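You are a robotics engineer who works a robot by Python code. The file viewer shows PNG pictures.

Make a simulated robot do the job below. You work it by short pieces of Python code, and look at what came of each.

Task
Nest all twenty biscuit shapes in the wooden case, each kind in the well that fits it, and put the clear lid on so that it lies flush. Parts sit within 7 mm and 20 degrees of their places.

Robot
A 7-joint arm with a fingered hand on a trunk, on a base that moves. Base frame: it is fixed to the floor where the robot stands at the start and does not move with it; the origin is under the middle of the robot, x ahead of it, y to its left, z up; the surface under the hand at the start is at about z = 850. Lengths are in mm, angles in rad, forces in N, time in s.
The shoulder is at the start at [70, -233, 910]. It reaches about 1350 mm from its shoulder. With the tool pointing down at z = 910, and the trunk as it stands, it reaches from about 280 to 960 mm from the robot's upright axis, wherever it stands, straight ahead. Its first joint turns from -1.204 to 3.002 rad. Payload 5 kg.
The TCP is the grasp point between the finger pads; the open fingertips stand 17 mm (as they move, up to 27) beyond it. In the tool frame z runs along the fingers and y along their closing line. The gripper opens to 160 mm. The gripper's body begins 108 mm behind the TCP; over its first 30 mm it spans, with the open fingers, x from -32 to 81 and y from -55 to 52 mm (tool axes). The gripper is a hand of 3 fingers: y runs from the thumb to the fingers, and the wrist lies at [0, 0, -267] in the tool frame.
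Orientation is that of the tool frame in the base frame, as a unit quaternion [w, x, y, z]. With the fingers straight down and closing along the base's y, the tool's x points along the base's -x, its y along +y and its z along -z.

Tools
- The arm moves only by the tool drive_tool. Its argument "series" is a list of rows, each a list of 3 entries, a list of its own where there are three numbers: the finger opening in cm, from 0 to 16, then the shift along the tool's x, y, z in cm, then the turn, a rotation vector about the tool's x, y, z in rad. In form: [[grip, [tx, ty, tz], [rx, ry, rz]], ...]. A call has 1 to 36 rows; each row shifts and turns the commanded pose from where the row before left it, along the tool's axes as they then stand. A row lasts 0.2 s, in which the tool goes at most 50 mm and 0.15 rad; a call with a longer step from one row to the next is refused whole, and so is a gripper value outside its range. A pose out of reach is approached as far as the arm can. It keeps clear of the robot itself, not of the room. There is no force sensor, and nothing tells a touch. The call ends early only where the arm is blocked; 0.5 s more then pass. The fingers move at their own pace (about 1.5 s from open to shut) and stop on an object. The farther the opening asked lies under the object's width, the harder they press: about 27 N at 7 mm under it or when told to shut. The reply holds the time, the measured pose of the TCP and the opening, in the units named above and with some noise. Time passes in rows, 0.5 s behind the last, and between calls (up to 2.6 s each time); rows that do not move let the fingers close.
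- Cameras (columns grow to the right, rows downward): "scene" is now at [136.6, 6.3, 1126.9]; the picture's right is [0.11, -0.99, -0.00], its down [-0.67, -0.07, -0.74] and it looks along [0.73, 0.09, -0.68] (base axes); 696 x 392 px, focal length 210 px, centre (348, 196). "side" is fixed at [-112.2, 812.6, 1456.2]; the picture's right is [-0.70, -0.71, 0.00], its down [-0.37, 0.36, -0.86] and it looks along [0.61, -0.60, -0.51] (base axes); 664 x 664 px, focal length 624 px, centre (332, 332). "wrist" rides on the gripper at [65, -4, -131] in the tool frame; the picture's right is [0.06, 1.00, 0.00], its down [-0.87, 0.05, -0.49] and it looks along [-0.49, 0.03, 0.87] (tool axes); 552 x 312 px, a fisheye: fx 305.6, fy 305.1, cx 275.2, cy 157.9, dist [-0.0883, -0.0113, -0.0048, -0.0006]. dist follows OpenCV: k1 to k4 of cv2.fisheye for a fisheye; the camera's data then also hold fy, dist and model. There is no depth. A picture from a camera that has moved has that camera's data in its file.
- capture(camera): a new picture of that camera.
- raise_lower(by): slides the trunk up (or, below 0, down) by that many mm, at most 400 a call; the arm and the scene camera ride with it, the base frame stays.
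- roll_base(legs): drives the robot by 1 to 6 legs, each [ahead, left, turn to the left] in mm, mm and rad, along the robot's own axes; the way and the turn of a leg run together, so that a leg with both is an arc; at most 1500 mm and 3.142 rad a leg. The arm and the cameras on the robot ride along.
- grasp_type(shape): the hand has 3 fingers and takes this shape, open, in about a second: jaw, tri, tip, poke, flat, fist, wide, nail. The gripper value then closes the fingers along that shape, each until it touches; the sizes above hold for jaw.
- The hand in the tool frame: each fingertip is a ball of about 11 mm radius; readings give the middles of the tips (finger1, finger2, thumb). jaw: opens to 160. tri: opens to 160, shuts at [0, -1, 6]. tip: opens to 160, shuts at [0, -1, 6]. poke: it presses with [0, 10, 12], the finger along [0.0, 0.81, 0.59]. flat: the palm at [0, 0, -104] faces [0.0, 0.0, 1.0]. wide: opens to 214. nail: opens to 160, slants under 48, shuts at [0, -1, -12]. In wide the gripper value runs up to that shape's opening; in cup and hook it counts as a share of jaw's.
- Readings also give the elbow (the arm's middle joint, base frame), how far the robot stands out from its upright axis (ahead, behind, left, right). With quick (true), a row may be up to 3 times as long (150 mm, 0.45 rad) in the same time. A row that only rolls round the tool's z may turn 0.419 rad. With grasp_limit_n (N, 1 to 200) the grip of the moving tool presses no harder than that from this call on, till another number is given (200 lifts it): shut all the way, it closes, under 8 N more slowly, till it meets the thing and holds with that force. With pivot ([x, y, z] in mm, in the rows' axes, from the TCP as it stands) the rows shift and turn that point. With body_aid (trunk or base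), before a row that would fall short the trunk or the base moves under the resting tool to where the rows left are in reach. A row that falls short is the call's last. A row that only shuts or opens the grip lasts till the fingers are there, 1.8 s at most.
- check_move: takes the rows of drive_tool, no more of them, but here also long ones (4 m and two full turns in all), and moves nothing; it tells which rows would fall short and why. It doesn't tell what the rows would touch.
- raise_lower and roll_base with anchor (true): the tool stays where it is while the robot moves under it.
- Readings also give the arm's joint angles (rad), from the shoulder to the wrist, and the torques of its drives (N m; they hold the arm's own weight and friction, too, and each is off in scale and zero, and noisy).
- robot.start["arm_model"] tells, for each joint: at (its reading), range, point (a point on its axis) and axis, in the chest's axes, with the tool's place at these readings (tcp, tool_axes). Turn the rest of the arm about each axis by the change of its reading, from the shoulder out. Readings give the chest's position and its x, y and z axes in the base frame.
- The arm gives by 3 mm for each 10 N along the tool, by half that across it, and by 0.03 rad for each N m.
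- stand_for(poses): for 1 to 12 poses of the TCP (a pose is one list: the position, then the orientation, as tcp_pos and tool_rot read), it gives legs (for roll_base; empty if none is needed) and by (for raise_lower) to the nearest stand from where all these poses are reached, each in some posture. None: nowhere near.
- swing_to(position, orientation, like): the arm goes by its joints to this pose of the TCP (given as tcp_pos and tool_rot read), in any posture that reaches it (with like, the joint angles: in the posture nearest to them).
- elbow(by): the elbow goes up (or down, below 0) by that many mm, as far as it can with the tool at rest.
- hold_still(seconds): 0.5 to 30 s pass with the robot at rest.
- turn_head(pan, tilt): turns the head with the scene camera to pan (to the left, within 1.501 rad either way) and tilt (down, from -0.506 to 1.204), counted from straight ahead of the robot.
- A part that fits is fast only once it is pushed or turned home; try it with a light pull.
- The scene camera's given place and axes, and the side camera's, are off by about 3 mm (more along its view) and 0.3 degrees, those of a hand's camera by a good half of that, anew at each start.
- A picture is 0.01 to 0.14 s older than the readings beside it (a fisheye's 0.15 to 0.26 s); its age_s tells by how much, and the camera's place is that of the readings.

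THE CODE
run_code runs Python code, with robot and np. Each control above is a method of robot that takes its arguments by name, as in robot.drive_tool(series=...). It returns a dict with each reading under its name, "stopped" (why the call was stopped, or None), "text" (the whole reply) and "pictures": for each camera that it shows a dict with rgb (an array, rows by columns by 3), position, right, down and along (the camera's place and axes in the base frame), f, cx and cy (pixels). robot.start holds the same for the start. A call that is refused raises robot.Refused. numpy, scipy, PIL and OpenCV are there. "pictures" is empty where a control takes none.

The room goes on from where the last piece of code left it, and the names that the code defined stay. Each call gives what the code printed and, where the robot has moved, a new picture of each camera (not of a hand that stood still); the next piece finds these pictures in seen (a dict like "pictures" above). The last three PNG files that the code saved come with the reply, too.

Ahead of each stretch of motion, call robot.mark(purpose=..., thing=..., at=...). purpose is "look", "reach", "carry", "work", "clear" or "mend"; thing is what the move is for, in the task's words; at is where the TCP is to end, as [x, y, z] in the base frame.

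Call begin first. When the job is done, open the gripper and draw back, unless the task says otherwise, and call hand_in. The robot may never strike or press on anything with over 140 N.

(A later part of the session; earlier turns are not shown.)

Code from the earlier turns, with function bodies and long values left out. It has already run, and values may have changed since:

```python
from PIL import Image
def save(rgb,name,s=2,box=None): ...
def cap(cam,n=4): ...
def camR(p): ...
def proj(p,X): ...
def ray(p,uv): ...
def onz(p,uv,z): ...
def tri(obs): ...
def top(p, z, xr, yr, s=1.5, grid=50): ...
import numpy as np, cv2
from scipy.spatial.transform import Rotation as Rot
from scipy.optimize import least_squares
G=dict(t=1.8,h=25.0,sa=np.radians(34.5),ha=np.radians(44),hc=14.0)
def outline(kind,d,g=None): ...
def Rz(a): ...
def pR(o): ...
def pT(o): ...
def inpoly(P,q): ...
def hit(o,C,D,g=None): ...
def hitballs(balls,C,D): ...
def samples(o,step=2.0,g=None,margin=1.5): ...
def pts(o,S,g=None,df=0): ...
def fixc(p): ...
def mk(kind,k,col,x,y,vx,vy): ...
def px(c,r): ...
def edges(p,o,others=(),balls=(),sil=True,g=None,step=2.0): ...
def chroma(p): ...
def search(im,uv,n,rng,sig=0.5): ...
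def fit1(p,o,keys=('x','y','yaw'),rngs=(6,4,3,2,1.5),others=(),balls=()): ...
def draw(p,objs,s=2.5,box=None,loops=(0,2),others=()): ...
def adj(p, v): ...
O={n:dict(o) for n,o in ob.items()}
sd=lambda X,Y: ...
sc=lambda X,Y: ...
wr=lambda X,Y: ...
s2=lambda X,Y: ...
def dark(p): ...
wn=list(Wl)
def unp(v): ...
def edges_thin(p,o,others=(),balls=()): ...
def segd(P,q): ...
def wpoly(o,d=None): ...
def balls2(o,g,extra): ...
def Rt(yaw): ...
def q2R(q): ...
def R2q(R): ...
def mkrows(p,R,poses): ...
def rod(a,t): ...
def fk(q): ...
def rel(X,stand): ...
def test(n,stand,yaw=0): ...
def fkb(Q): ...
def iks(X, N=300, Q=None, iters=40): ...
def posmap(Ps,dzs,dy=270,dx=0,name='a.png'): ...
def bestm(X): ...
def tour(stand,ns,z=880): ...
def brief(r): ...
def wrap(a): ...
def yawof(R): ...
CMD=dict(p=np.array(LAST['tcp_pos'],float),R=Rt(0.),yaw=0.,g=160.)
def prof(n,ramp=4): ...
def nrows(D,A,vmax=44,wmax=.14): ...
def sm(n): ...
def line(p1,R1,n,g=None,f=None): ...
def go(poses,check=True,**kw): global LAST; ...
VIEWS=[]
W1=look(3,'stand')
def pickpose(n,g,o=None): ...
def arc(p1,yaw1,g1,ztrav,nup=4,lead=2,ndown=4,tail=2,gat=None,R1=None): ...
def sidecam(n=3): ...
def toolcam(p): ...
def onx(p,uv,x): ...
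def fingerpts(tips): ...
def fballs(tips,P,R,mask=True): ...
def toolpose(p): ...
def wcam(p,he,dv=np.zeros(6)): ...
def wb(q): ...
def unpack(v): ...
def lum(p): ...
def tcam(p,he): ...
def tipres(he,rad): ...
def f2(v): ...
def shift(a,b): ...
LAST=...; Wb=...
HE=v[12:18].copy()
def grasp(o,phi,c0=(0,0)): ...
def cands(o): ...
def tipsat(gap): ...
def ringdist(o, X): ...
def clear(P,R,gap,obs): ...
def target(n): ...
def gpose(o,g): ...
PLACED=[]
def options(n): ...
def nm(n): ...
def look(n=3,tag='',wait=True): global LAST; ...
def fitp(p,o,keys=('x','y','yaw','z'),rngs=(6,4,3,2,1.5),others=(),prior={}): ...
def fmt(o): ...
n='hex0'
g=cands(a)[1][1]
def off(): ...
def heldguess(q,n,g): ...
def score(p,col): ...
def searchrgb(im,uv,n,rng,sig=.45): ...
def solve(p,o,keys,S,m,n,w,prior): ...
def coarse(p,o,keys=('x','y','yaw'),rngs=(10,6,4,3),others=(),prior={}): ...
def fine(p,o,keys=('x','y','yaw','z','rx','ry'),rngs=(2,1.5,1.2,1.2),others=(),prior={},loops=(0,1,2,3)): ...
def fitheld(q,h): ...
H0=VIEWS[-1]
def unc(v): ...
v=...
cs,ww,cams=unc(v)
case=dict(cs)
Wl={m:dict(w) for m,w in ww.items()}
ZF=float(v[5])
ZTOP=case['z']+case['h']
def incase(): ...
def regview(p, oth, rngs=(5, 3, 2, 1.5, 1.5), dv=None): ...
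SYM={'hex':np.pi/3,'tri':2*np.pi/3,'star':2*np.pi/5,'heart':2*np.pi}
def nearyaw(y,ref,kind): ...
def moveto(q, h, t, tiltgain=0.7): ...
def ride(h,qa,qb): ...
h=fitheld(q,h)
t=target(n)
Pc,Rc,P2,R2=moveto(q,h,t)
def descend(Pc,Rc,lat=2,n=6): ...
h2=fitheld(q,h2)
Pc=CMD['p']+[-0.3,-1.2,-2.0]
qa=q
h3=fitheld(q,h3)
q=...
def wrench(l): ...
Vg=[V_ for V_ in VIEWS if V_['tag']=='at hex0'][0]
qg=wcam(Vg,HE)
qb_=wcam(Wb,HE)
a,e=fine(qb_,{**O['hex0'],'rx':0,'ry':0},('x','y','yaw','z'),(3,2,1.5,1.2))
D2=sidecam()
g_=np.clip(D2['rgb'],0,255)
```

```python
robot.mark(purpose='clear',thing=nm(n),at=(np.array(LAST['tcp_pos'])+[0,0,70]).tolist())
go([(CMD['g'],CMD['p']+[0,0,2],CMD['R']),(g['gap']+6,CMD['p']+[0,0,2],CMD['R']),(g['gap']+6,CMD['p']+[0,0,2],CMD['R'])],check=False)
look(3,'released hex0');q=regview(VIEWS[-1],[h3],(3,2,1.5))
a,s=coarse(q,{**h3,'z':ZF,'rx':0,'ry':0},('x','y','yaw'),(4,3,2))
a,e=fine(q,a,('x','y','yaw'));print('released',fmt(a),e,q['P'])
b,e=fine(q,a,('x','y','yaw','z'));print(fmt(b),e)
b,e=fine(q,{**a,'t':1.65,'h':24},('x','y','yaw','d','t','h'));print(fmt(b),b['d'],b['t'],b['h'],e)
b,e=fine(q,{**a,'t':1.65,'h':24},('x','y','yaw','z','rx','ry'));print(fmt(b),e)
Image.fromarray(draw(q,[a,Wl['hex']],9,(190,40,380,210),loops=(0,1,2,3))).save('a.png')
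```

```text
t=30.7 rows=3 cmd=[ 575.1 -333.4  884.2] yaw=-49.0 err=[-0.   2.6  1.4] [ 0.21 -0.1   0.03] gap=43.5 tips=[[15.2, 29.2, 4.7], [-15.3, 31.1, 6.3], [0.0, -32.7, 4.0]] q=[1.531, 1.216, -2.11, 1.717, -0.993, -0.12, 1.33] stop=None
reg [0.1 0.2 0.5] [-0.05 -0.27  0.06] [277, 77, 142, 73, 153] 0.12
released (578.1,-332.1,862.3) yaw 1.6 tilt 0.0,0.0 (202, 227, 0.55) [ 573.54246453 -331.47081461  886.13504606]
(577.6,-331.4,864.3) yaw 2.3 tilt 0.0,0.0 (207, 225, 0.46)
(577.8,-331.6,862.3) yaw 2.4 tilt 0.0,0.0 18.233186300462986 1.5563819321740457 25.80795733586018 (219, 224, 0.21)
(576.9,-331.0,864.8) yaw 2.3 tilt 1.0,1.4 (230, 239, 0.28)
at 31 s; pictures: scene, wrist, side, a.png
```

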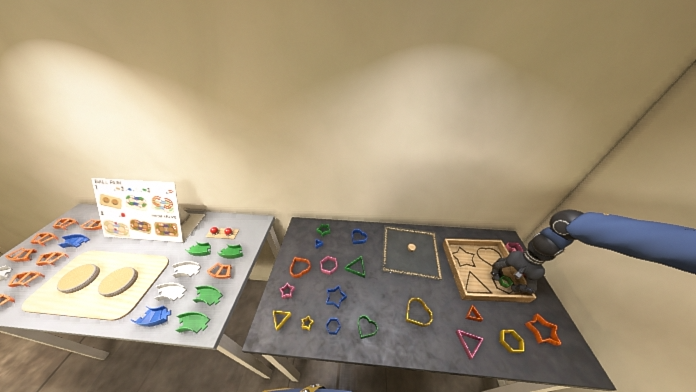

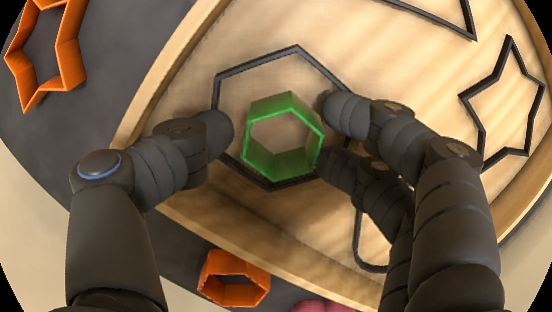

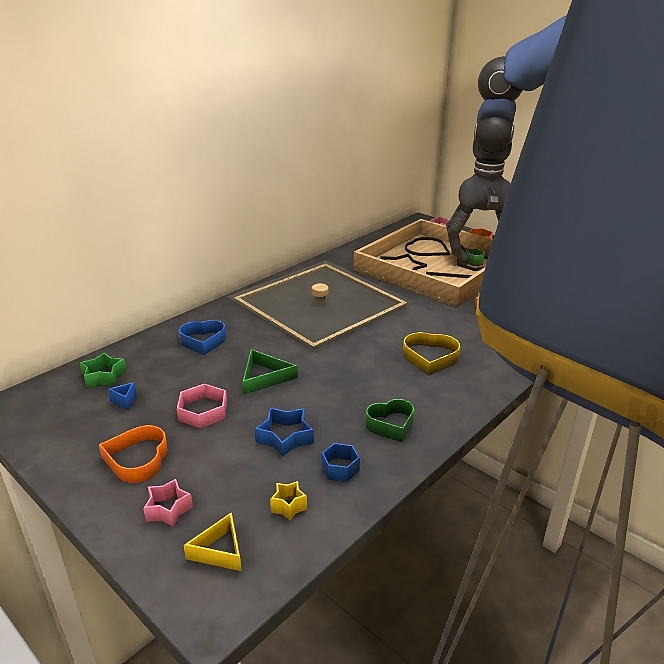

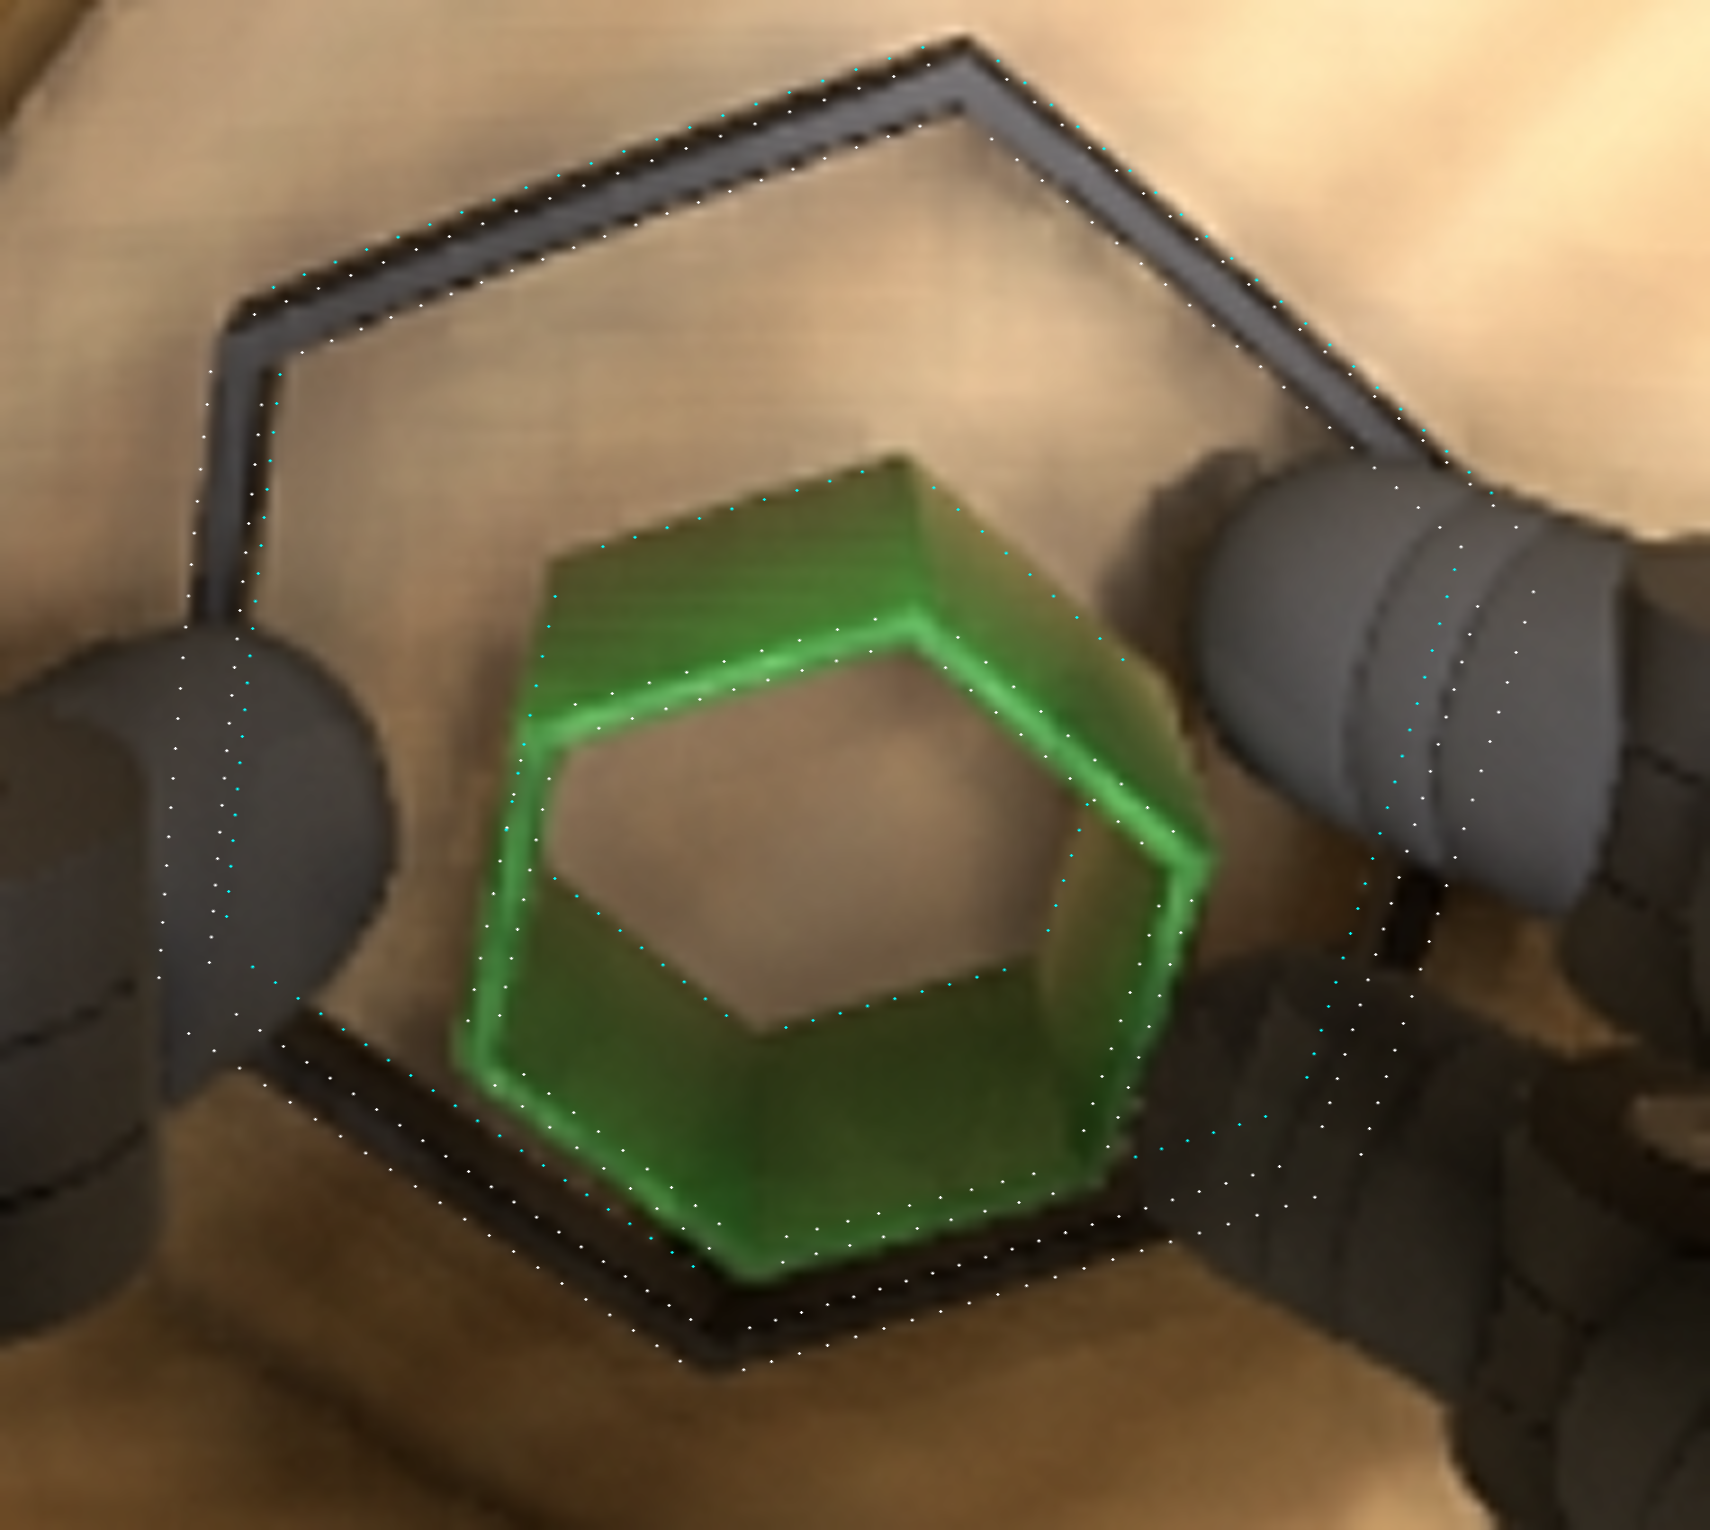

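```python
for m,V_ in(('star3',Wb),('heart4',Wb),('tri4',Wb),('star3',Vg),('heart4',Vg),('star4',H0),('star4',VIEWS[-1]),('heart2',W1),('tri4',W1)):
    q_=wcam(V_,HE,np.r_[0,0,0,0,-.0035,0]*(V_ is not W1));a,s=coarse(q_,O[m],('x','y','yaw','z'),(4,3,2));a,e=fine(q_,{**a,'rx':0,'ry':0,'h':25.,'t':1.6},('x','y','yaw','z','h','t'),(2,1.5,1.2,1.2,1.2));print(m,fmt(a),round(a['h'],1),round(a['t'],2),'top',round(a['z']+a['h'],1),e)
q_=regview(H0,[h]);a,e=fine(q_,{**h,'h':25.5,'t':1.6},('x','y','yaw','z','rx','ry','h','t'),(2,1.5,1.2,1.2,1.2));print(fmt(a),a['h'],a['t'],e,q_['P'])
a,e=fine(q_,{**h,'h':25.8,'t':1.6},('x','y','yaw','z','rx','ry'),(2,1.5,1.2,1.2,1.2));print(fmt(a),e,q_['P'])
```

```text
star3 (434.3,360.3,851.0) yaw -10.4 tilt 0.0,0.0 25.7 1.81 top 876.7 (459, 460, 0.13)
heart4 (414.1,42.3,854.8) yaw 124.2 tilt 0.0,0.0 24.9 2.45 top 879.7 (574, 584, 0.14)
tri4 (571.6,286.0,849.8) yaw -16.2 tilt 0.0,0.0 27.6 0.0 top 877.4 (508, 590, 0.25)
star3 (435.3,363.1,847.2) yaw -9.8 tilt 0.0,0.0 28.1 0.51 top 875.3 (463, 467, 0.28)
heart4 (416.2,40.8,853.2) yaw 124.0 tilt 0.0,0.0 25.2 2.19 top 878.3 (607, 613, 0.18)
star4 (412.6,-396.3,852.8) yaw -72.4 tilt 0.0,0.0 25.1 2.03 top 877.9 (625, 632, 0.13)
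star4 (412.2,-396.3,852.1) yaw -72.5 tilt 0.0,0.0 25.3 2.03 top 877.5 (514, 515, 0.14)
heart2 (732.8,287.5,862.1) yaw 146.5 tilt 0.0,0.0 23.2 -0.02 top 885.3 (691, 746, 0.19)
tri4 (572.0,287.0,842.8) yaw -16.3 tilt 0.0,0.0 30.6 0.0 top 873.5 (752, 772, 0.41)
reg [-0.2  0.  -0.1] [-0.02 -0.18  0.  ] [316, 12, 120, 14, 200] 0.09
(576.5,-331.5,897.7) yaw -1.2 tilt 1.9,1.2 23.56724302069642 1.6650794329868948 (182, 186, 0.21) [ 573.84368235 -332.49552093  919.50933127]
(577.4,-332.6,894.0) yaw -1.1 tilt 0.3,0.2 (185, 188, 0.3) [ 573.84368235 -332.49552093  919.50933127]
at 31 s; pictures: none, as the robot has not moved
```

```python
G.update(h=25.3,t=1.65);ZT=852.6;GH=26.5
for m in O: O[m]['z']=ZT;O[m].pop('rx',None);O[m].pop('ry',None)
q=wcam(VIEWS[-1],HE,q['dv'])
a,e=fine(q,{**O['hex0'],'x':577.8,'y':-331.6,'yaw':np.radians(2.4),'z':ZF},('x','y','yaw'));print(fmt(a),e)
O['hex0']=a;PLACED=['hex0'];O['star4'].update(x=412.3,y=-396.2)
def target(n):
    o=O[n];w=Wl[o['kind']];return {**o,'x':w['x'],'y':w['y'],'yaw':w['yaw'],'z':ZF,'rx':0.,'ry':0.}
def play(outer,inner):
    A=wpoly(outer,outer['d']-outer.get('t',G['t']));B=wpoly(inner)
    return min(min(-segd(A,b) for b in B),min(segd(B,a) for a in A))
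S={}
def reach(n,ip,il,turn=None,extra=15,hover=38):
    # ip: grasp at the table, il: the same kind of grasp in the case
    pk,pl=options(n);assert pk[ip][0]==pl[il][0];g=pk[ip][1];P,y=gpose(O[n],g)
    y=y+2*np.pi*(np.round((np.radians(90)-y)/(2*np.pi)) if turn is None else turn)
    y2=y+wrap(pl[il][2]-y)
    print(n,pk[ip][0],'yaw',round(np.degrees(y)),'->',round(np.degrees(y2)),'gap',round(g['gap'],1),'room',round(pk[ip][3],1),round(pl[il][3],1),round(pl[il][4],1))
    S.clear();S.update(n=n,g=g,g2=pl[il][1],y2=y2,extra=extra)
    Ph=P+[0,0,hover]-OFFT
    ps=arc(Ph,y,g['gap']+extra,ZT+GH+72,tail=1,gat=3)
    P2,_=gpose(target(n),S['g2'])
    t=robot.check_move(series=mkrows(CMD['p'],CMD['R'],ps[3::4]+[ps[-1],(50,P,Rt(y)),(50,P+[0,0,70],Rt(y)),(50,(P+P2)/2+[0,0,70],Rt((y+y2)/2)),(50,P2+[0,0,70],Rt(y2)),(50,P2,Rt(y2))]))['text']
    if not t.startswith('every row'): raise Exception(t)
    robot.mark(purpose='reach',thing=nm(n),at=P.tolist())
    go(ps,check=False)
    seepick()
def seepick(wait=False):
    n=S['n'];q=look(2,'above '+n,wait=wait);oth=[o for m,o in O.items() if m!=n and np.hypot(o['x']-O[n]['x'],o['y']-O[n]['y'])<130]+[case]
    a,s=coarse(q,O[n],('x','y','yaw'),(8,5,3,2),others=oth);b,e=fine(q,a,('x','y','yaw'),others=oth);c,e2=fine(q,b,('x','y','yaw','z'),others=oth)
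    print('was',fmt(O[n]),'\nnow',fmt(b),round(s,2),e,' free z',round(c['z'],1),e2)
    S.update(q=q,a=b,ok=s>.6 and e is not None and e[0]>60 and np.hypot(b['x']-O[n]['x'],b['y']-O[n]['y'])<6)
    Image.fromarray(draw(q,[b],2,loops=(0,1,2,3))).save('a.png')
def grip(squeeze=8):
    n,g,q=S['n'],S['g'],S['q'];O[n]=S['a'];P,y=gpose(O[n],g);y=CMD['yaw']+wrap(y-CMD['yaw'])
    ps=descend(CMD['p']+P-q['P'],Rt(y),2,4);p,R=ps[-1][1:]
    r=go(ps+[(CMD['g'],p,R),(g['gap']-squeeze,p,R)],check=False)
    q=look(2,'gripped '+n,wait=False);S['gh']=q['P'][2]-ZT
    h={**O[n],'z':ZT,'rx':0.,'ry':0.}
    c=[coarse(q,{**h,'yaw':h['yaw']+np.radians(d)}) for d in(0,-7,7)];c.sort(key=lambda a:-a[1])
    b,e=fine(q,c[0][0],('x','y','yaw'),loops=(0,1));print('gripped',fmt(b),round(c[0][1],2),e,'gh',round(S['gh'],1))
    S.update(q=q,h=b,ok=r['finger_gap']>g['gap']-6.5 and c[0][1]>.5)
    Image.fromarray(draw(q,[b],2,loops=(0,1,2,3))).save('b.png')
OFFT=np.array([-1.2,1.4,1.9]);OFFC=np.array([-1.2,1.4,1.0]);HOV=25.3+7
def inner(n):
    o=O[n];return O[o['kind']+str(o['k']-1)] if o['k']>0 else None
def blend(n,al):
    t=target(n);i=inner(n)
    if i is None: return t
    return {**t,'x':t['x']+al*(i['x']-t['x']),'y':t['y']+al*(i['y']-t['y']),'yaw':t['yaw']+al*(nearyaw(i['yaw'],t['yaw'],i['kind'])-t['yaw'])}
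def carry(lean=None):
    n,q,h=S['n'],S['q'],S['h'];t=blend(n,.7)
    dy=nearyaw(t['yaw'],h['yaw']+S['y2']-CMD['yaw'],h['kind'])-h['yaw']
    P2=pT(t)+Rz(dy)@(q['P']-pT(h))
    robot.mark(purpose='carry',thing=nm(n),at=P2.tolist())
    go(arc(P2+[0,0,HOV]-OFFC,CMD['yaw']+dy,CMD['g'],ZT+GH+74,ndown=4,tail=2))
    seeplace()
def seeplace(tag='hover',fitinner=True,rngs=(5,3,2,1.5,1.5),free=False):
    n=S['n'];qa=S['q'];look(3,tag+' '+n);V_=VIEWS[-1]
    q0=wcam(V_,HE,qa.get('dv',np.zeros(6)));h=ride(S['h'],qa,q0)
    q=regview(V_,[h]+incase(),rngs,np.r_[0,0,0,0,-.003,0]);h=ride(S['h'],qa,q)
    a,s=coarse(q,h,('x','y','yaw'),(4,3,2));b,e=fine(q,a,('x','y','yaw'),loops=(0,1));c,e2=fine(q,b,prior={'z':(b['z'],1.)})
    print('held',fmt(b),round(s,2),e,'| 6dof',fmt(c),e2)
    if free: b=c
    S.update(q=q,h=b,h6=c);ins=[m for m in PLACED if O[m]['kind']==h['kind']]
    if ins and fitinner:
        m=ins[-1];oth=[b,case]+[O[k] for k in PLACED if k!=m]
        a,s=coarse(q,O[m],('x','y','yaw'),(3,2),others=oth);a2,e=fine(q,a if s>.5 else O[m],('x','y','yaw'),others=oth);print('inner was',fmt(O[m]),'now',fmt(a2),round(s,2),e)
        if e and e[0]>40: O[m]=a2
    t=target(n);print('well',fmt(t),'play to inner',round(play(b,O[ins[-1]]),2) if ins else None,'to rim',round(play(Wl[h['kind']],b),2),'over floor',round(b['z']-ZF,1))
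    Image.fromarray(draw(q,[b]+incase()+[Wl[h['kind']]],5,(120,10,440,260),loops=(0,1),others=[case])).save('c.png')
pk,pl=options('hex1');print([(round(np.degrees(a[2])),round(a[3])) for a in pk],[(round(np.degrees(a[2])),round(a[3],1)) for a in pl])
reach('hex1',1,0)
```

```text
(577.9,-331.8,862.3) yaw 2.3 tilt 0.0,0.0 (219, 224, 0.28)
[(-86, 3), (-26, 11), (34, 19), (94, 11), (154, 25), (-146, 22)] [(-55, np.float64(9.1)), (5, np.float64(3.3)), (65, np.float64(-2.8)), (125, np.float64(-2.8)), (-175, np.float64(-2.6)), (-115, np.float64(9.1))]
hex1 flat yaw -26 -> -55 gap 44.2 room 10.7 9.1 13.3
t=36.9 rows=24 cmd=[331.8 349.1 915.2] yaw=-25.6 err=[-0.8  2.7  3.1] [ 0.25  0.06 -0.18] gap=58.4 tips=[[14.9, 39.8, 6.2], [-14.8, 40.0, 6.1], [0.2, -41.0, 5.5]] q=[1.452, 0.056, -2.068, 2.201, -1.222, -0.393, 2.553] stop=None
was (330.7,350.6,852.6) yaw -25.6 tilt 0.0,0.0 
now (328.3,351.6,852.6) yaw -24.9 tilt 0.0,0.0 0.29 (325, 334, 0.26)  free z 851.4 (328, 334, 0.23)
at 37 s; pictures: scene, wrist, side, a.png
```

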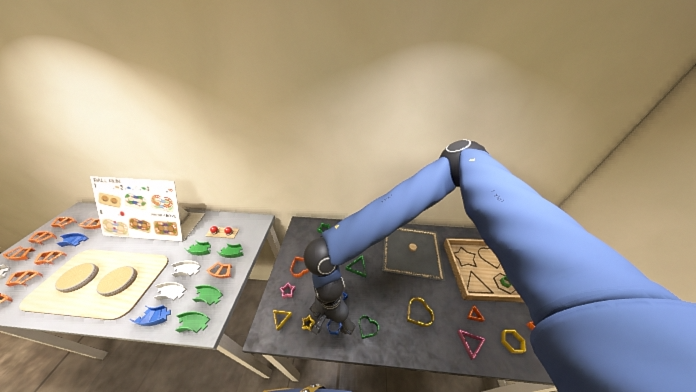

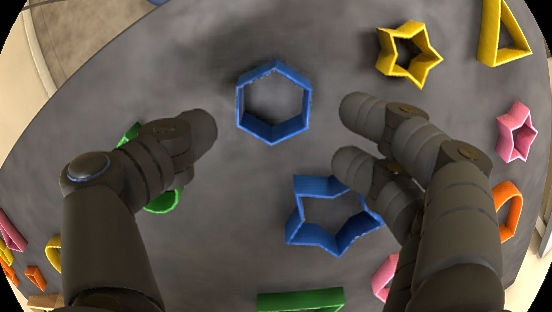

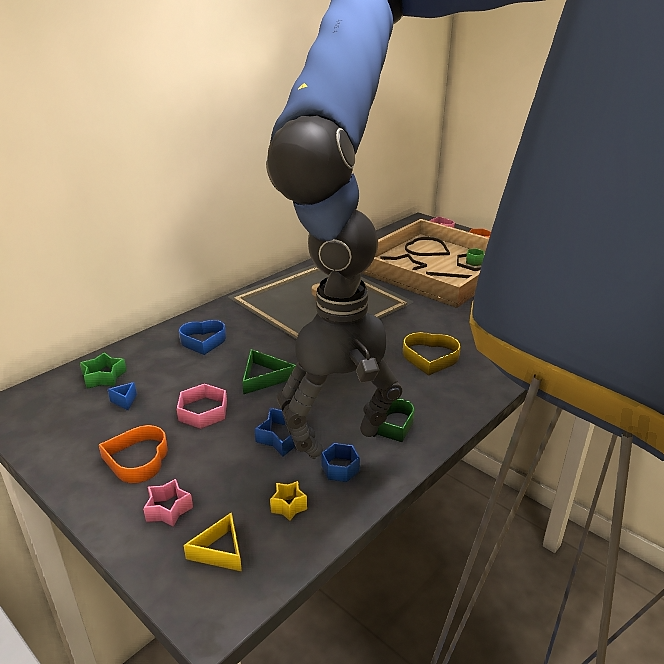

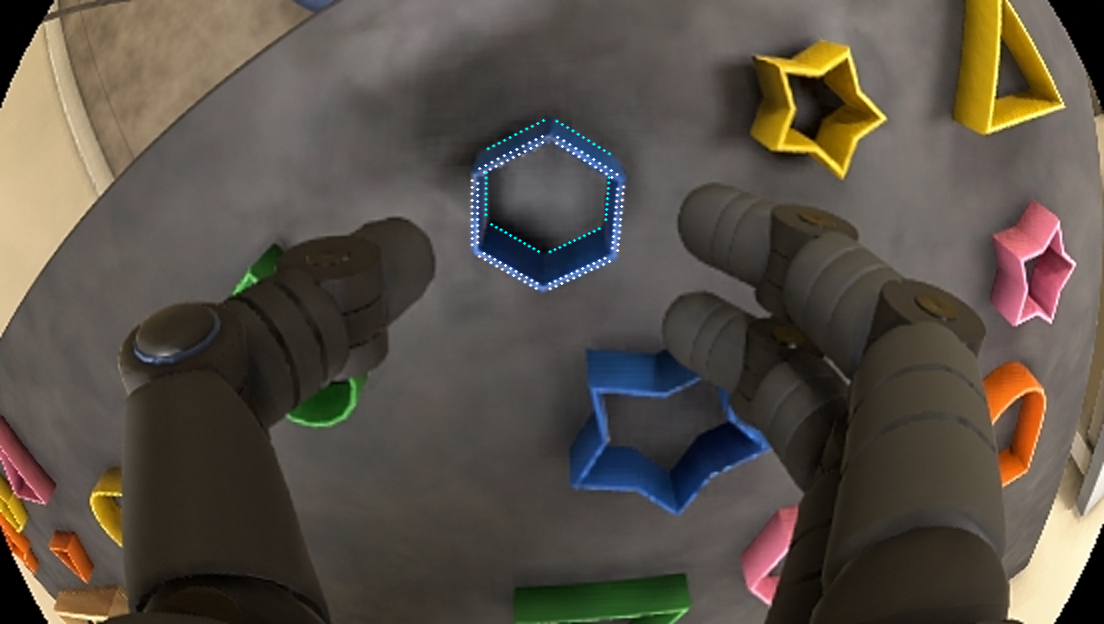

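```python
def score(p,col):
    k='sc_'+col
    if k not in p:
        im=np.asarray(p['rgb'],float);r,g,b=np.moveaxis(im/(im.sum(2,keepdims=True)+25),2,0)
        s={'green':g-np.maximum(r,b)+.02,'blue':b-np.maximum(r,g)-.02,'pink':np.minimum(b-g+.02,r-g-.04),'orange':np.minimum(r-1.55*g,(g-1.5*b)),'yellow':np.minimum(np.minimum(g-1.9*b,1.5*g-r),r-g+.03)}[col]
        p[k]=np.clip(s,-.08,.12)*1000
    return p[k]
def coarse(p,o,keys=('x','y','yaw'),rngs=(10,6,4,3),others=(),prior={}):
    B=wb(p)
    for rng in rngs:
        S_,uv,n=edges(p,o,others,B,step=2)
        if len(uv)<8: return o,0
        m,b=search(score(p,o['col']),uv,n,rng,.7);w=(b>6)*1.
        o,res=solve(p,o,keys,S_,m,n,w,prior)
    return o,float(((abs(res)<2)&(w>0)).mean())
seepick(wait=True)
assert S['ok']
grip()
assert S['ok']
carry()
```

```text
was (330.7,350.6,852.6) yaw -25.6 tilt 0.0,0.0 
now (329.8,351.6,852.6) yaw -25.0 tilt 0.0,0.0 0.97 (330, 334, 0.21)  free z 852.1 (331, 334, 0.23)
t=40.0 rows=7 cmd=[330.6 348.2 876.5] yaw=-25.0 err=[-0.3  3.5  1. ] [ 0.27  0.17 -0.19] gap=43.1 tips=[[15.2, 32.5, 6.5], [-14.9, 32.3, 5.3], [0.2, -31.9, 3.7]] q=[1.393, 0.063, -2.105, 2.149, -1.194, -0.445, 2.487] stop=None
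gripped (330.0,351.9,852.6) yaw -26.2 tilt 0.0,0.0 0.85 (163, 284, 0.23) gh 25.1
t=45.8 rows=25 cmd=[ 578.2 -333.1  918.6] yaw=-55.7 err=[-1.7  0.2  0.9] [-0.05 -0.1  -0.08] gap=43.1 tips=[[15.2, 32.5, 6.5], [-14.9, 32.3, 5.3], [0.2, -31.9, 3.7]] q=[1.618, 1.229, -2.143, 1.74, -1.047, -0.077, 1.461] stop=None
reg [-0.1  0.4 -0.5] [-0.11 -0.2  -0.01] [313, 15, 143, 6, 201] 0.08
held (577.7,-331.9,894.1) yaw -57.3 tilt -0.4,-0.3 0.9 (170, 283, 0.34) | 6dof (576.8,-331.7,894.5) yaw -57.7 tilt -0.4,1.7 (267, 282, 0.22)
inner was (577.9,-331.8,862.3) yaw 2.3 tilt 0.0,0.0 now (577.6,-331.8,862.3) yaw 2.6 tilt 0.0,0.0 0.96 (157, 169, 0.22)
well (576.6,-330.3,862.3) yaw 4.9 tilt 0.0,0.0 play to inner 2.25 to rim 11.4 over floor 31.8
at 46 s; pictures: scene, wrist, side, a.png, b.png, c.png
```

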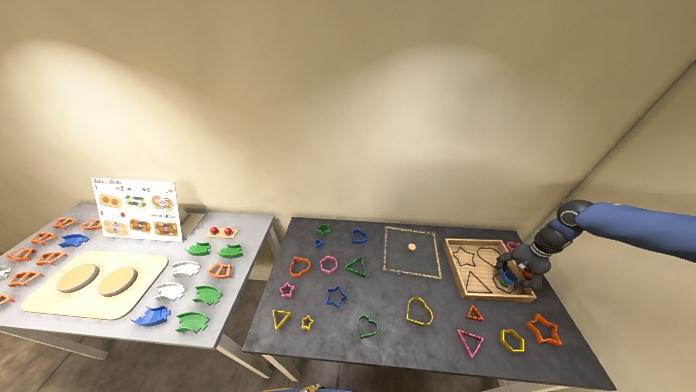

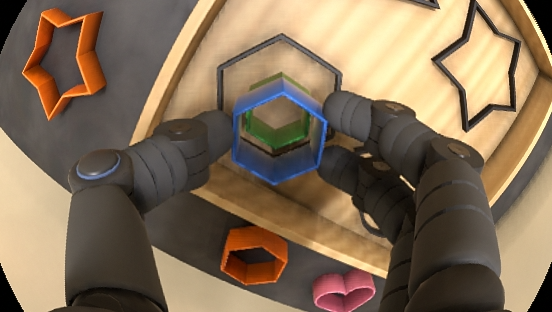

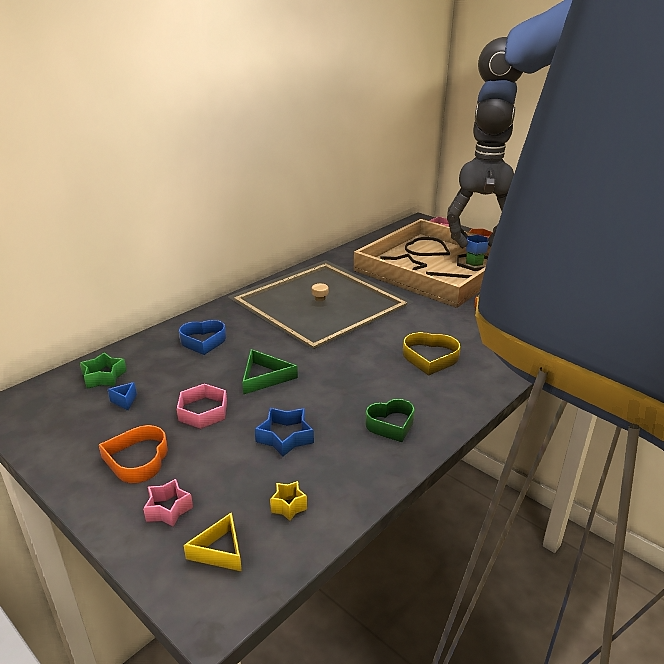

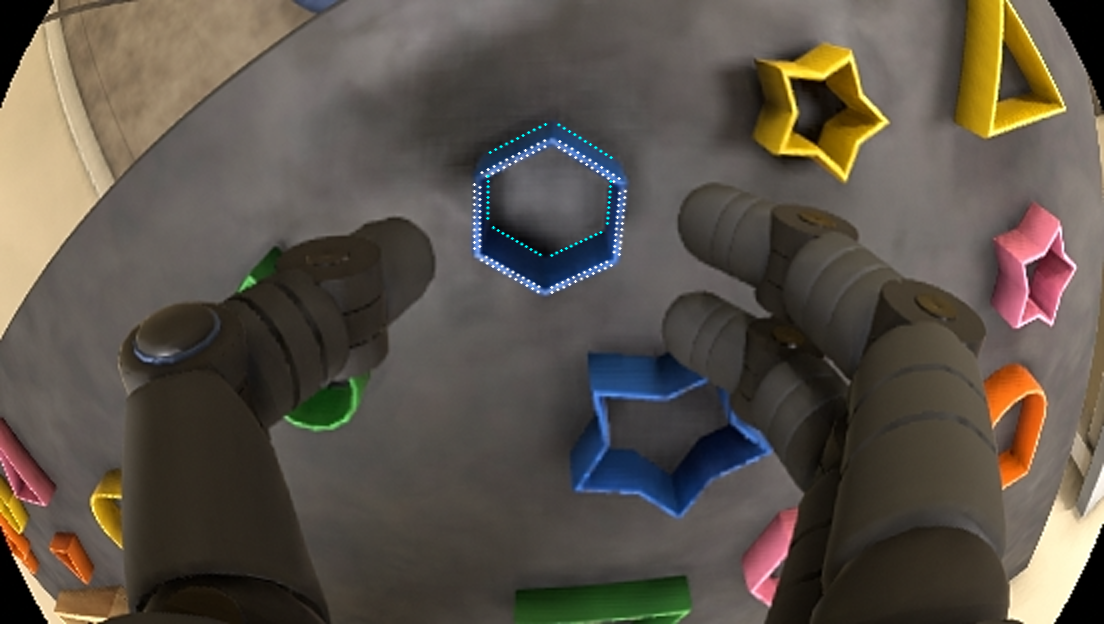

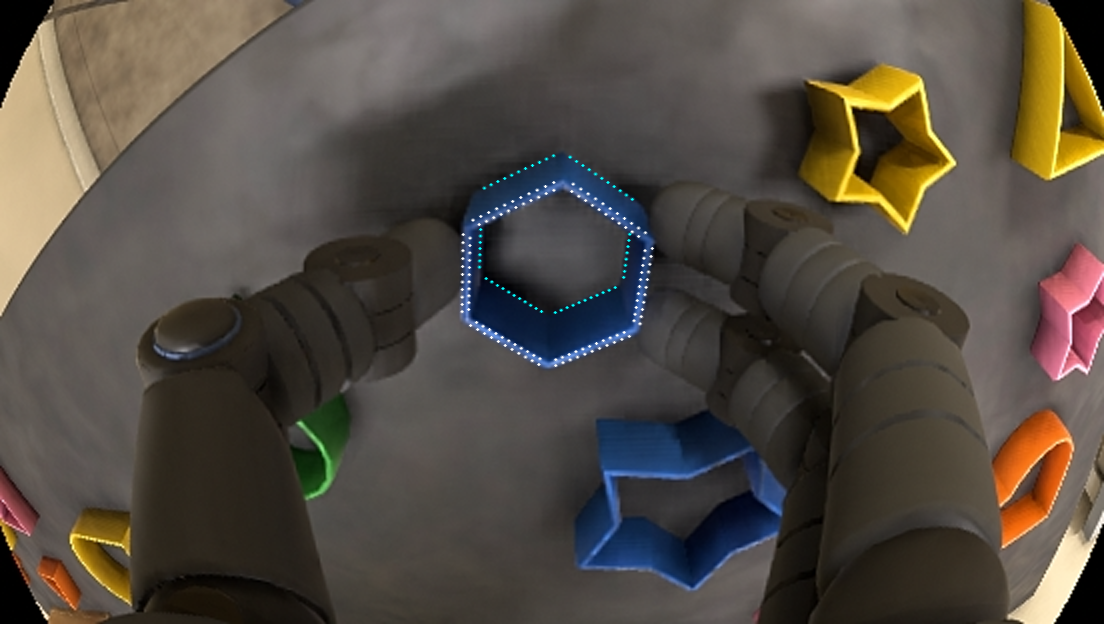

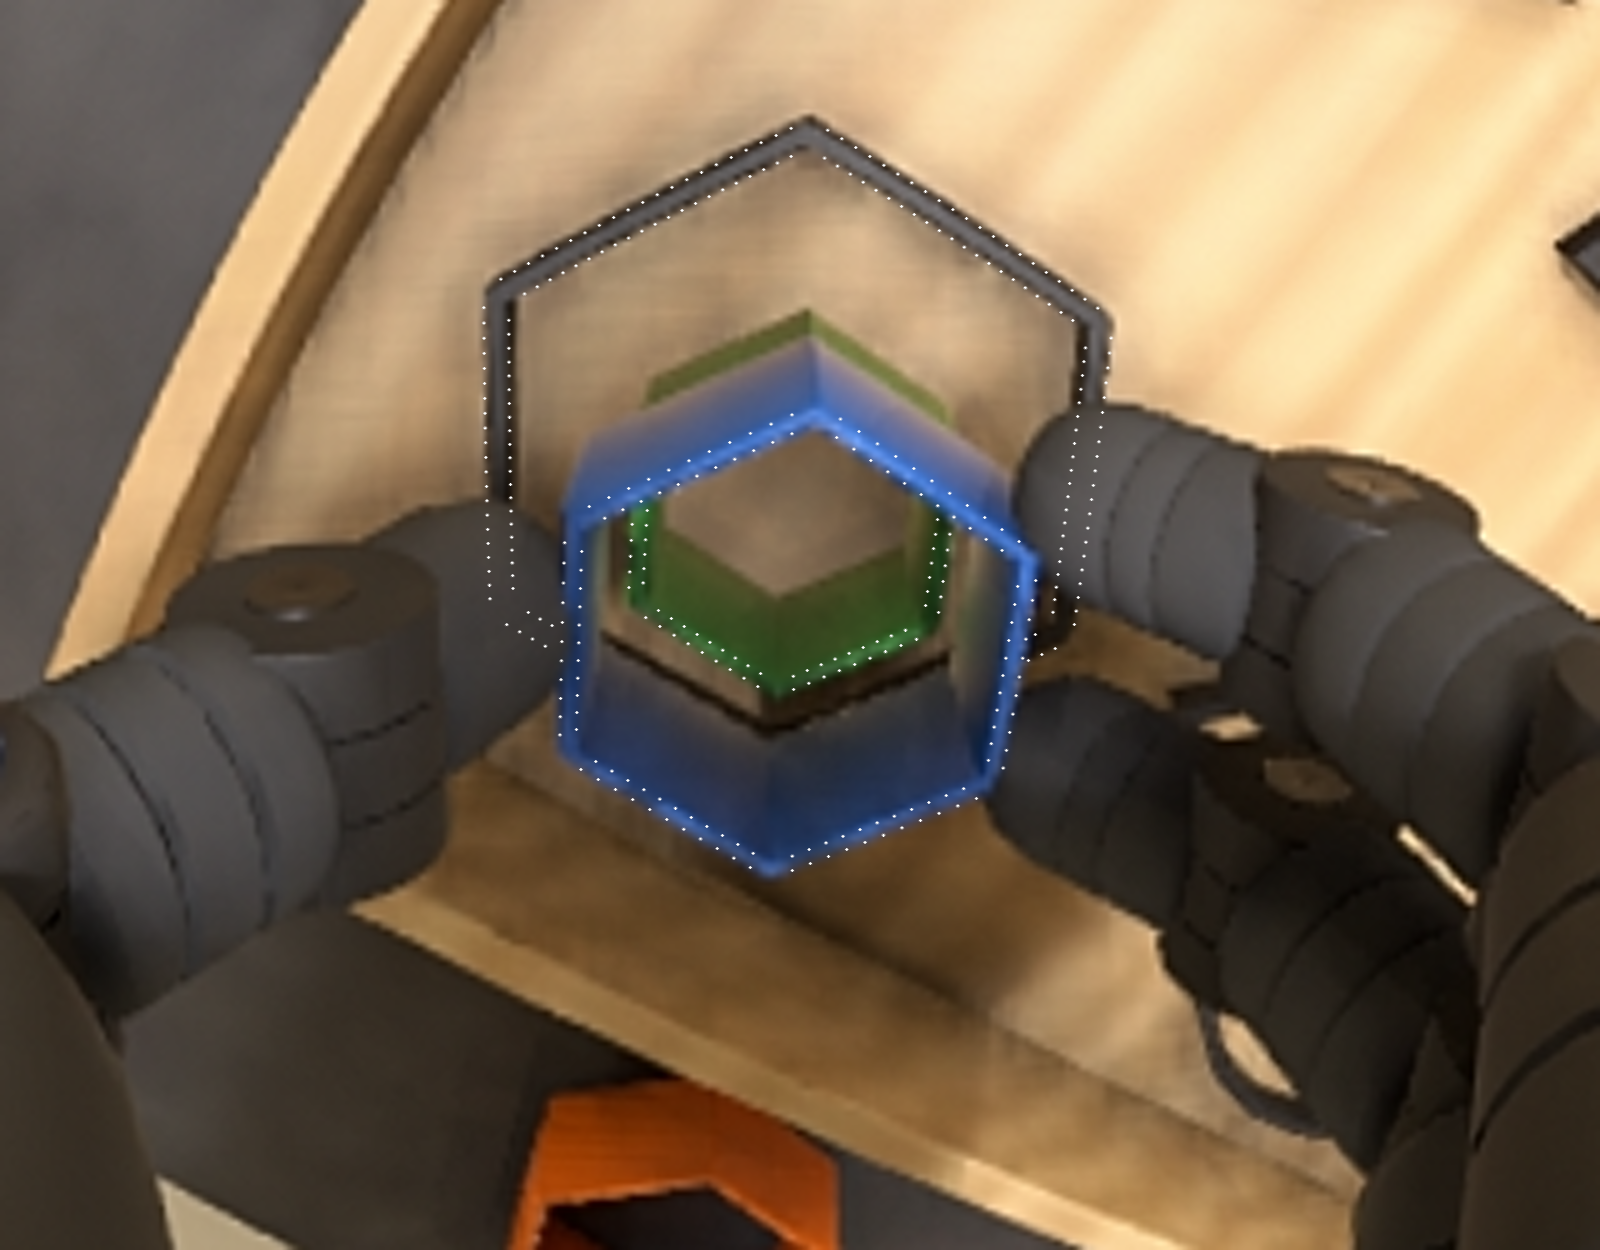

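```python
def lower(zend=0.6,al0=.7,al1=.15,n=6,bias=(0,0),tiltgain=0.):
    nme,q,h=S['n'],S['q'],S['h']
    te=blend(nme,al0);tf=blend(nme,al1);tf['z']=ZF+zend;tf['x']+=bias[0];tf['y']+=bias[1]
    Pe,Re,_,_=moveto(q,h,te,tiltgain);Pf,Rf,P2,R2=moveto(q,h,tf,tiltgain)
    print('entry corr',(Pe-CMD['p'])[:2].round(1),'final',(Pf-CMD['p']).round(1),np.degrees(Rot.from_matrix(Rf@CMD['R'].T).as_rotvec()).round(1),'finger room',round(clear(P2,R2,S['g']['gap']+5,[case]+incase()),1))
    p=CMD['p'];dz=Pf[2]-p[2];ps=[];re=Rot.from_matrix(Re@CMD['R'].T).as_rotvec();rf=Rot.from_matrix(Rf@CMD['R'].T).as_rotvec()
    fz=np.array([.03,.13,.30,.52,.76,.93,1.]) if n==6 else sm(n)
    for i,s in enumerate(fz):
        z=h['z']+dz*s-ZF;w=np.clip((20-z)/12,0,1);a=min(1,(i+1)/2)
        xy=p[:2]+a*((1-w)*Pe[:2]+w*Pf[:2]-p[:2]);ps.append((CMD['g'],np.r_[xy,p[2]+dz*s],Rot.from_rotvec(a*((1-w)*re+w*rf)).as_matrix()@CMD['R']))
    e0=off();go(ps,check=False);de=off()-e0;print('lag',de.round(1))
    seeplace('down',rngs=(3,2,1.5));h6=S['h6']
    S['ok']=de[2]<2.5 and abs(h6['z']-S['h']['z'])<2.5 and S['h']['z']<ZF+zend+2.2
def release(extra=5,see=True):
    n=S['n'];robot.mark(purpose='clear',thing=nm(n),at=(np.array(LAST['tcp_pos'])+[0,0,70]).tolist())
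    go([(S['g']['gap']+extra,CMD['p'],CMD['R'])],check=False)
    O[n]={**S['h'],'z':ZF,'rx':0.,'ry':0.}
    if see:
        look(2,'released '+n,wait=False);q=regview(VIEWS[-1],[O[n]]+incase(),(2,1.5),S['q']['dv'])
        a,s=coarse(q,O[n],('x','y','yaw'),(3,2),others=incase());b,e=fine(q,a if s>.5 else O[n],('x','y','yaw'),others=incase(),loops=(0,1));c,e2=fine(q,b,others=incase())
        print('released',fmt(b),e,'| 6dof',fmt(c),e2);O[n]=b
        Image.fromarray(draw(q,[b]+incase()+[Wl[b['kind']]],4,(120,10,440,260),loops=(0,),others=[case])).save('c.png')
    PLACED.append(n)
lower()
if S['ok']: release()
```

```text
entry corr [-0.3  0.5] final [ -0.9   1.3 -31.2] [-0.   0.   1.8] finger room 5.4
t=48.0 rows=7 cmd=[ 577.3 -331.7  887.4] yaw=-53.9 err=[-2.2  1.4  1.8] [ 0.16  0.29 -0.09] gap=43.1 tips=[[15.2, 32.5, 6.5], [-14.9, 32.3, 5.3], [0.2, -31.9, 3.7]] q=[1.566, 1.206, -2.145, 1.707, -0.998, -0.08, 1.421] stop=None
lag [-0.4  1.3  0.9]
reg [ 0.1 -0.3 -0.2] [-0.13 -0.21  0.07] [302, 55, 129, 37, 158] 0.11
held (576.4,-330.5,864.0) yaw -55.3 tilt -0.2,-0.0 0.65 (178, 284, 0.28) | 6dof (576.0,-330.2,864.2) yaw -55.3 tilt 0.3,1.0 (241, 283, 0.19)
inner was (577.6,-331.8,862.3) yaw 2.6 tilt 0.0,0.0 now (576.8,-331.0,862.3) yaw 3.7 tilt 0.0,0.0 0.96 (212, 225, 0.25)
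well (576.6,-330.3,862.3) yaw 4.9 tilt 0.0,0.0 play to inner 1.61 to rim 13.27 over floor 1.8
t=49.6 rows=1 cmd=[ 577.3 -331.7  887.4] yaw=-53.9 err=[-2.2  1.5  2.2] [ 0.21  0.14 -0.09] gap=49.1 tips=[[14.7, 35.1, 6.1], [-15.1, 35.7, 5.9], [-0.2, -36.2, 5.1]] q=[1.566, 1.206, -2.145, 1.709, -0.998, -0.08, 1.421] stop=None
reg [ 0.2 -0.3 -0.1] [-0.14 -0.19  0.07] [304, 59, 137, 36, 160] 0.11
released (577.0,-330.8,862.3) yaw -56.6 tilt 0.0,0.0 (219, 259, 0.18) | 6dof (576.7,-330.3,862.8) yaw -56.5 tilt 0.9,0.3 (259, 259, 0.14)
at 50 s; pictures: scene, wrist, side, c.png
```

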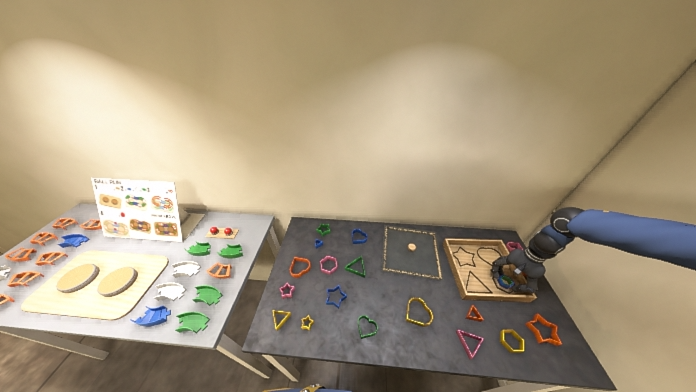

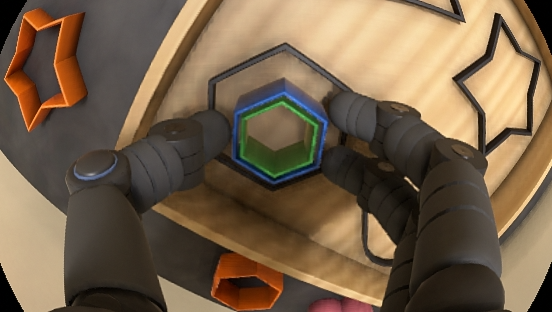

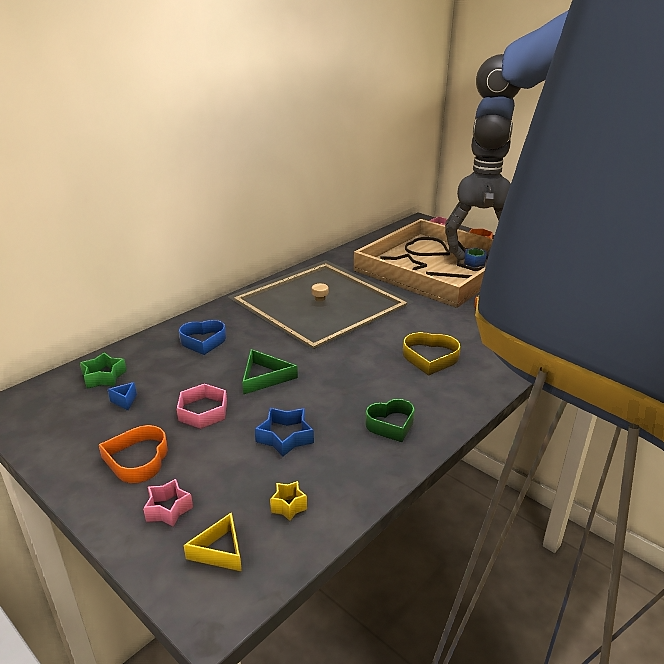

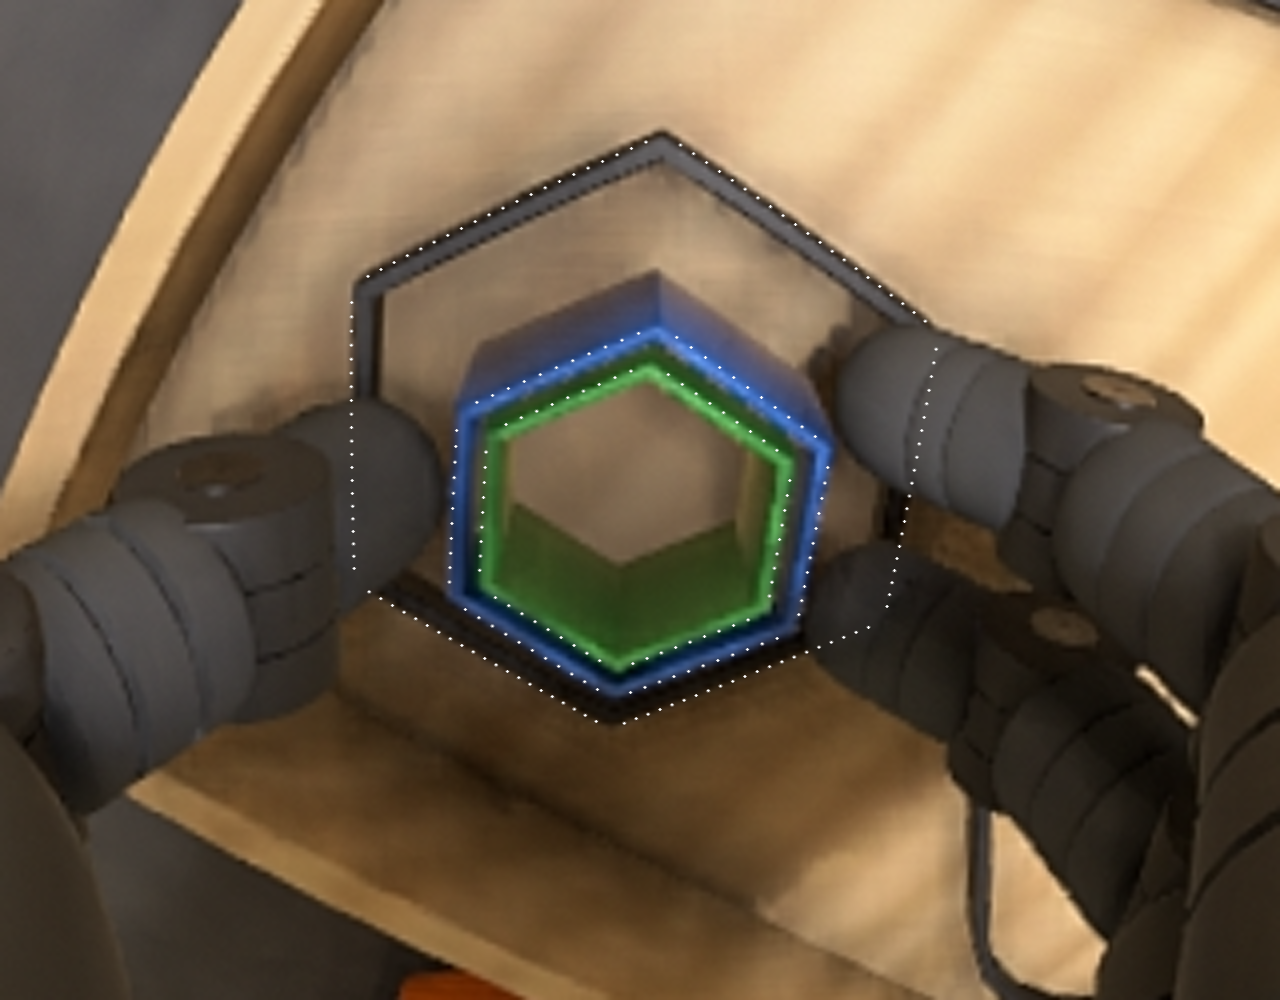

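```python
print(LAST['elbow'],LAST['stands out'])
def show(n):
    pk,pl=options(n);print(n,'pick',[(i,a[0],round(np.degrees(a[2])),round(a[3])) for i,a in enumerate(pk)],'\n   place',[(i,a[0],round(np.degrees(a[2])),round(float(a[3]),1),round(float(a[4]))) for i,a in enumerate(pl)])
_seepick=seepick
def seepick(wait=True): _seepick(wait)
O['hex2'].update(x=647,y=-458)
show('hex2')
reach('hex2',3,0,turn=0)
```

```text
[249.4, -477.7, 1487.8] [706.0, 280.0, 280.0, 845.0]
hex2 pick [(0, 'flat', 111, 27), (1, 'flat', 171, -4), (2, 'flat', -129, 11), (3, 'flat', -69, 14), (4, 'flat', -9, -12), (5, 'flat', 51, -3)] 
   place [(0, 'flat', -55, 7.3, 13), (1, 'flat', 5, 1.2, 19), (2, 'flat', 65, -4.9, 24), (3, 'flat', 125, -4.9, 28), (4, 'flat', -175, -5.1, 31), (5, 'flat', -115, 7.3, 12)]
hex2 flat yaw -69 -> -55 gap 52.4 room 14.1 7.3 12.5
t=51.9 rows=10 cmd=[ 648.2 -459.4  915.2] yaw=-69.2 err=[-1.8  3.   1.7] [ 0.41 -0.01 -0.31] gap=67.6 tips=[[14.6, 44.0, 6.4], [-15.0, 43.3, 5.7], [0.8, -45.8, 4.9]] q=[1.609, 1.171, -2.145, 1.384, -1.038, 0.11, 1.45] stop=None
was (647.0,-458.0,852.6) yaw 170.8 tilt 0.0,0.0 
now (647.9,-457.2,852.6) yaw 170.4 tilt 0.0,0.0 0.93 (400, 407, 0.5)  free z 850.3 (407, 407, 0.27)
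at 52 s; pictures: scene, wrist, side, a.png
```

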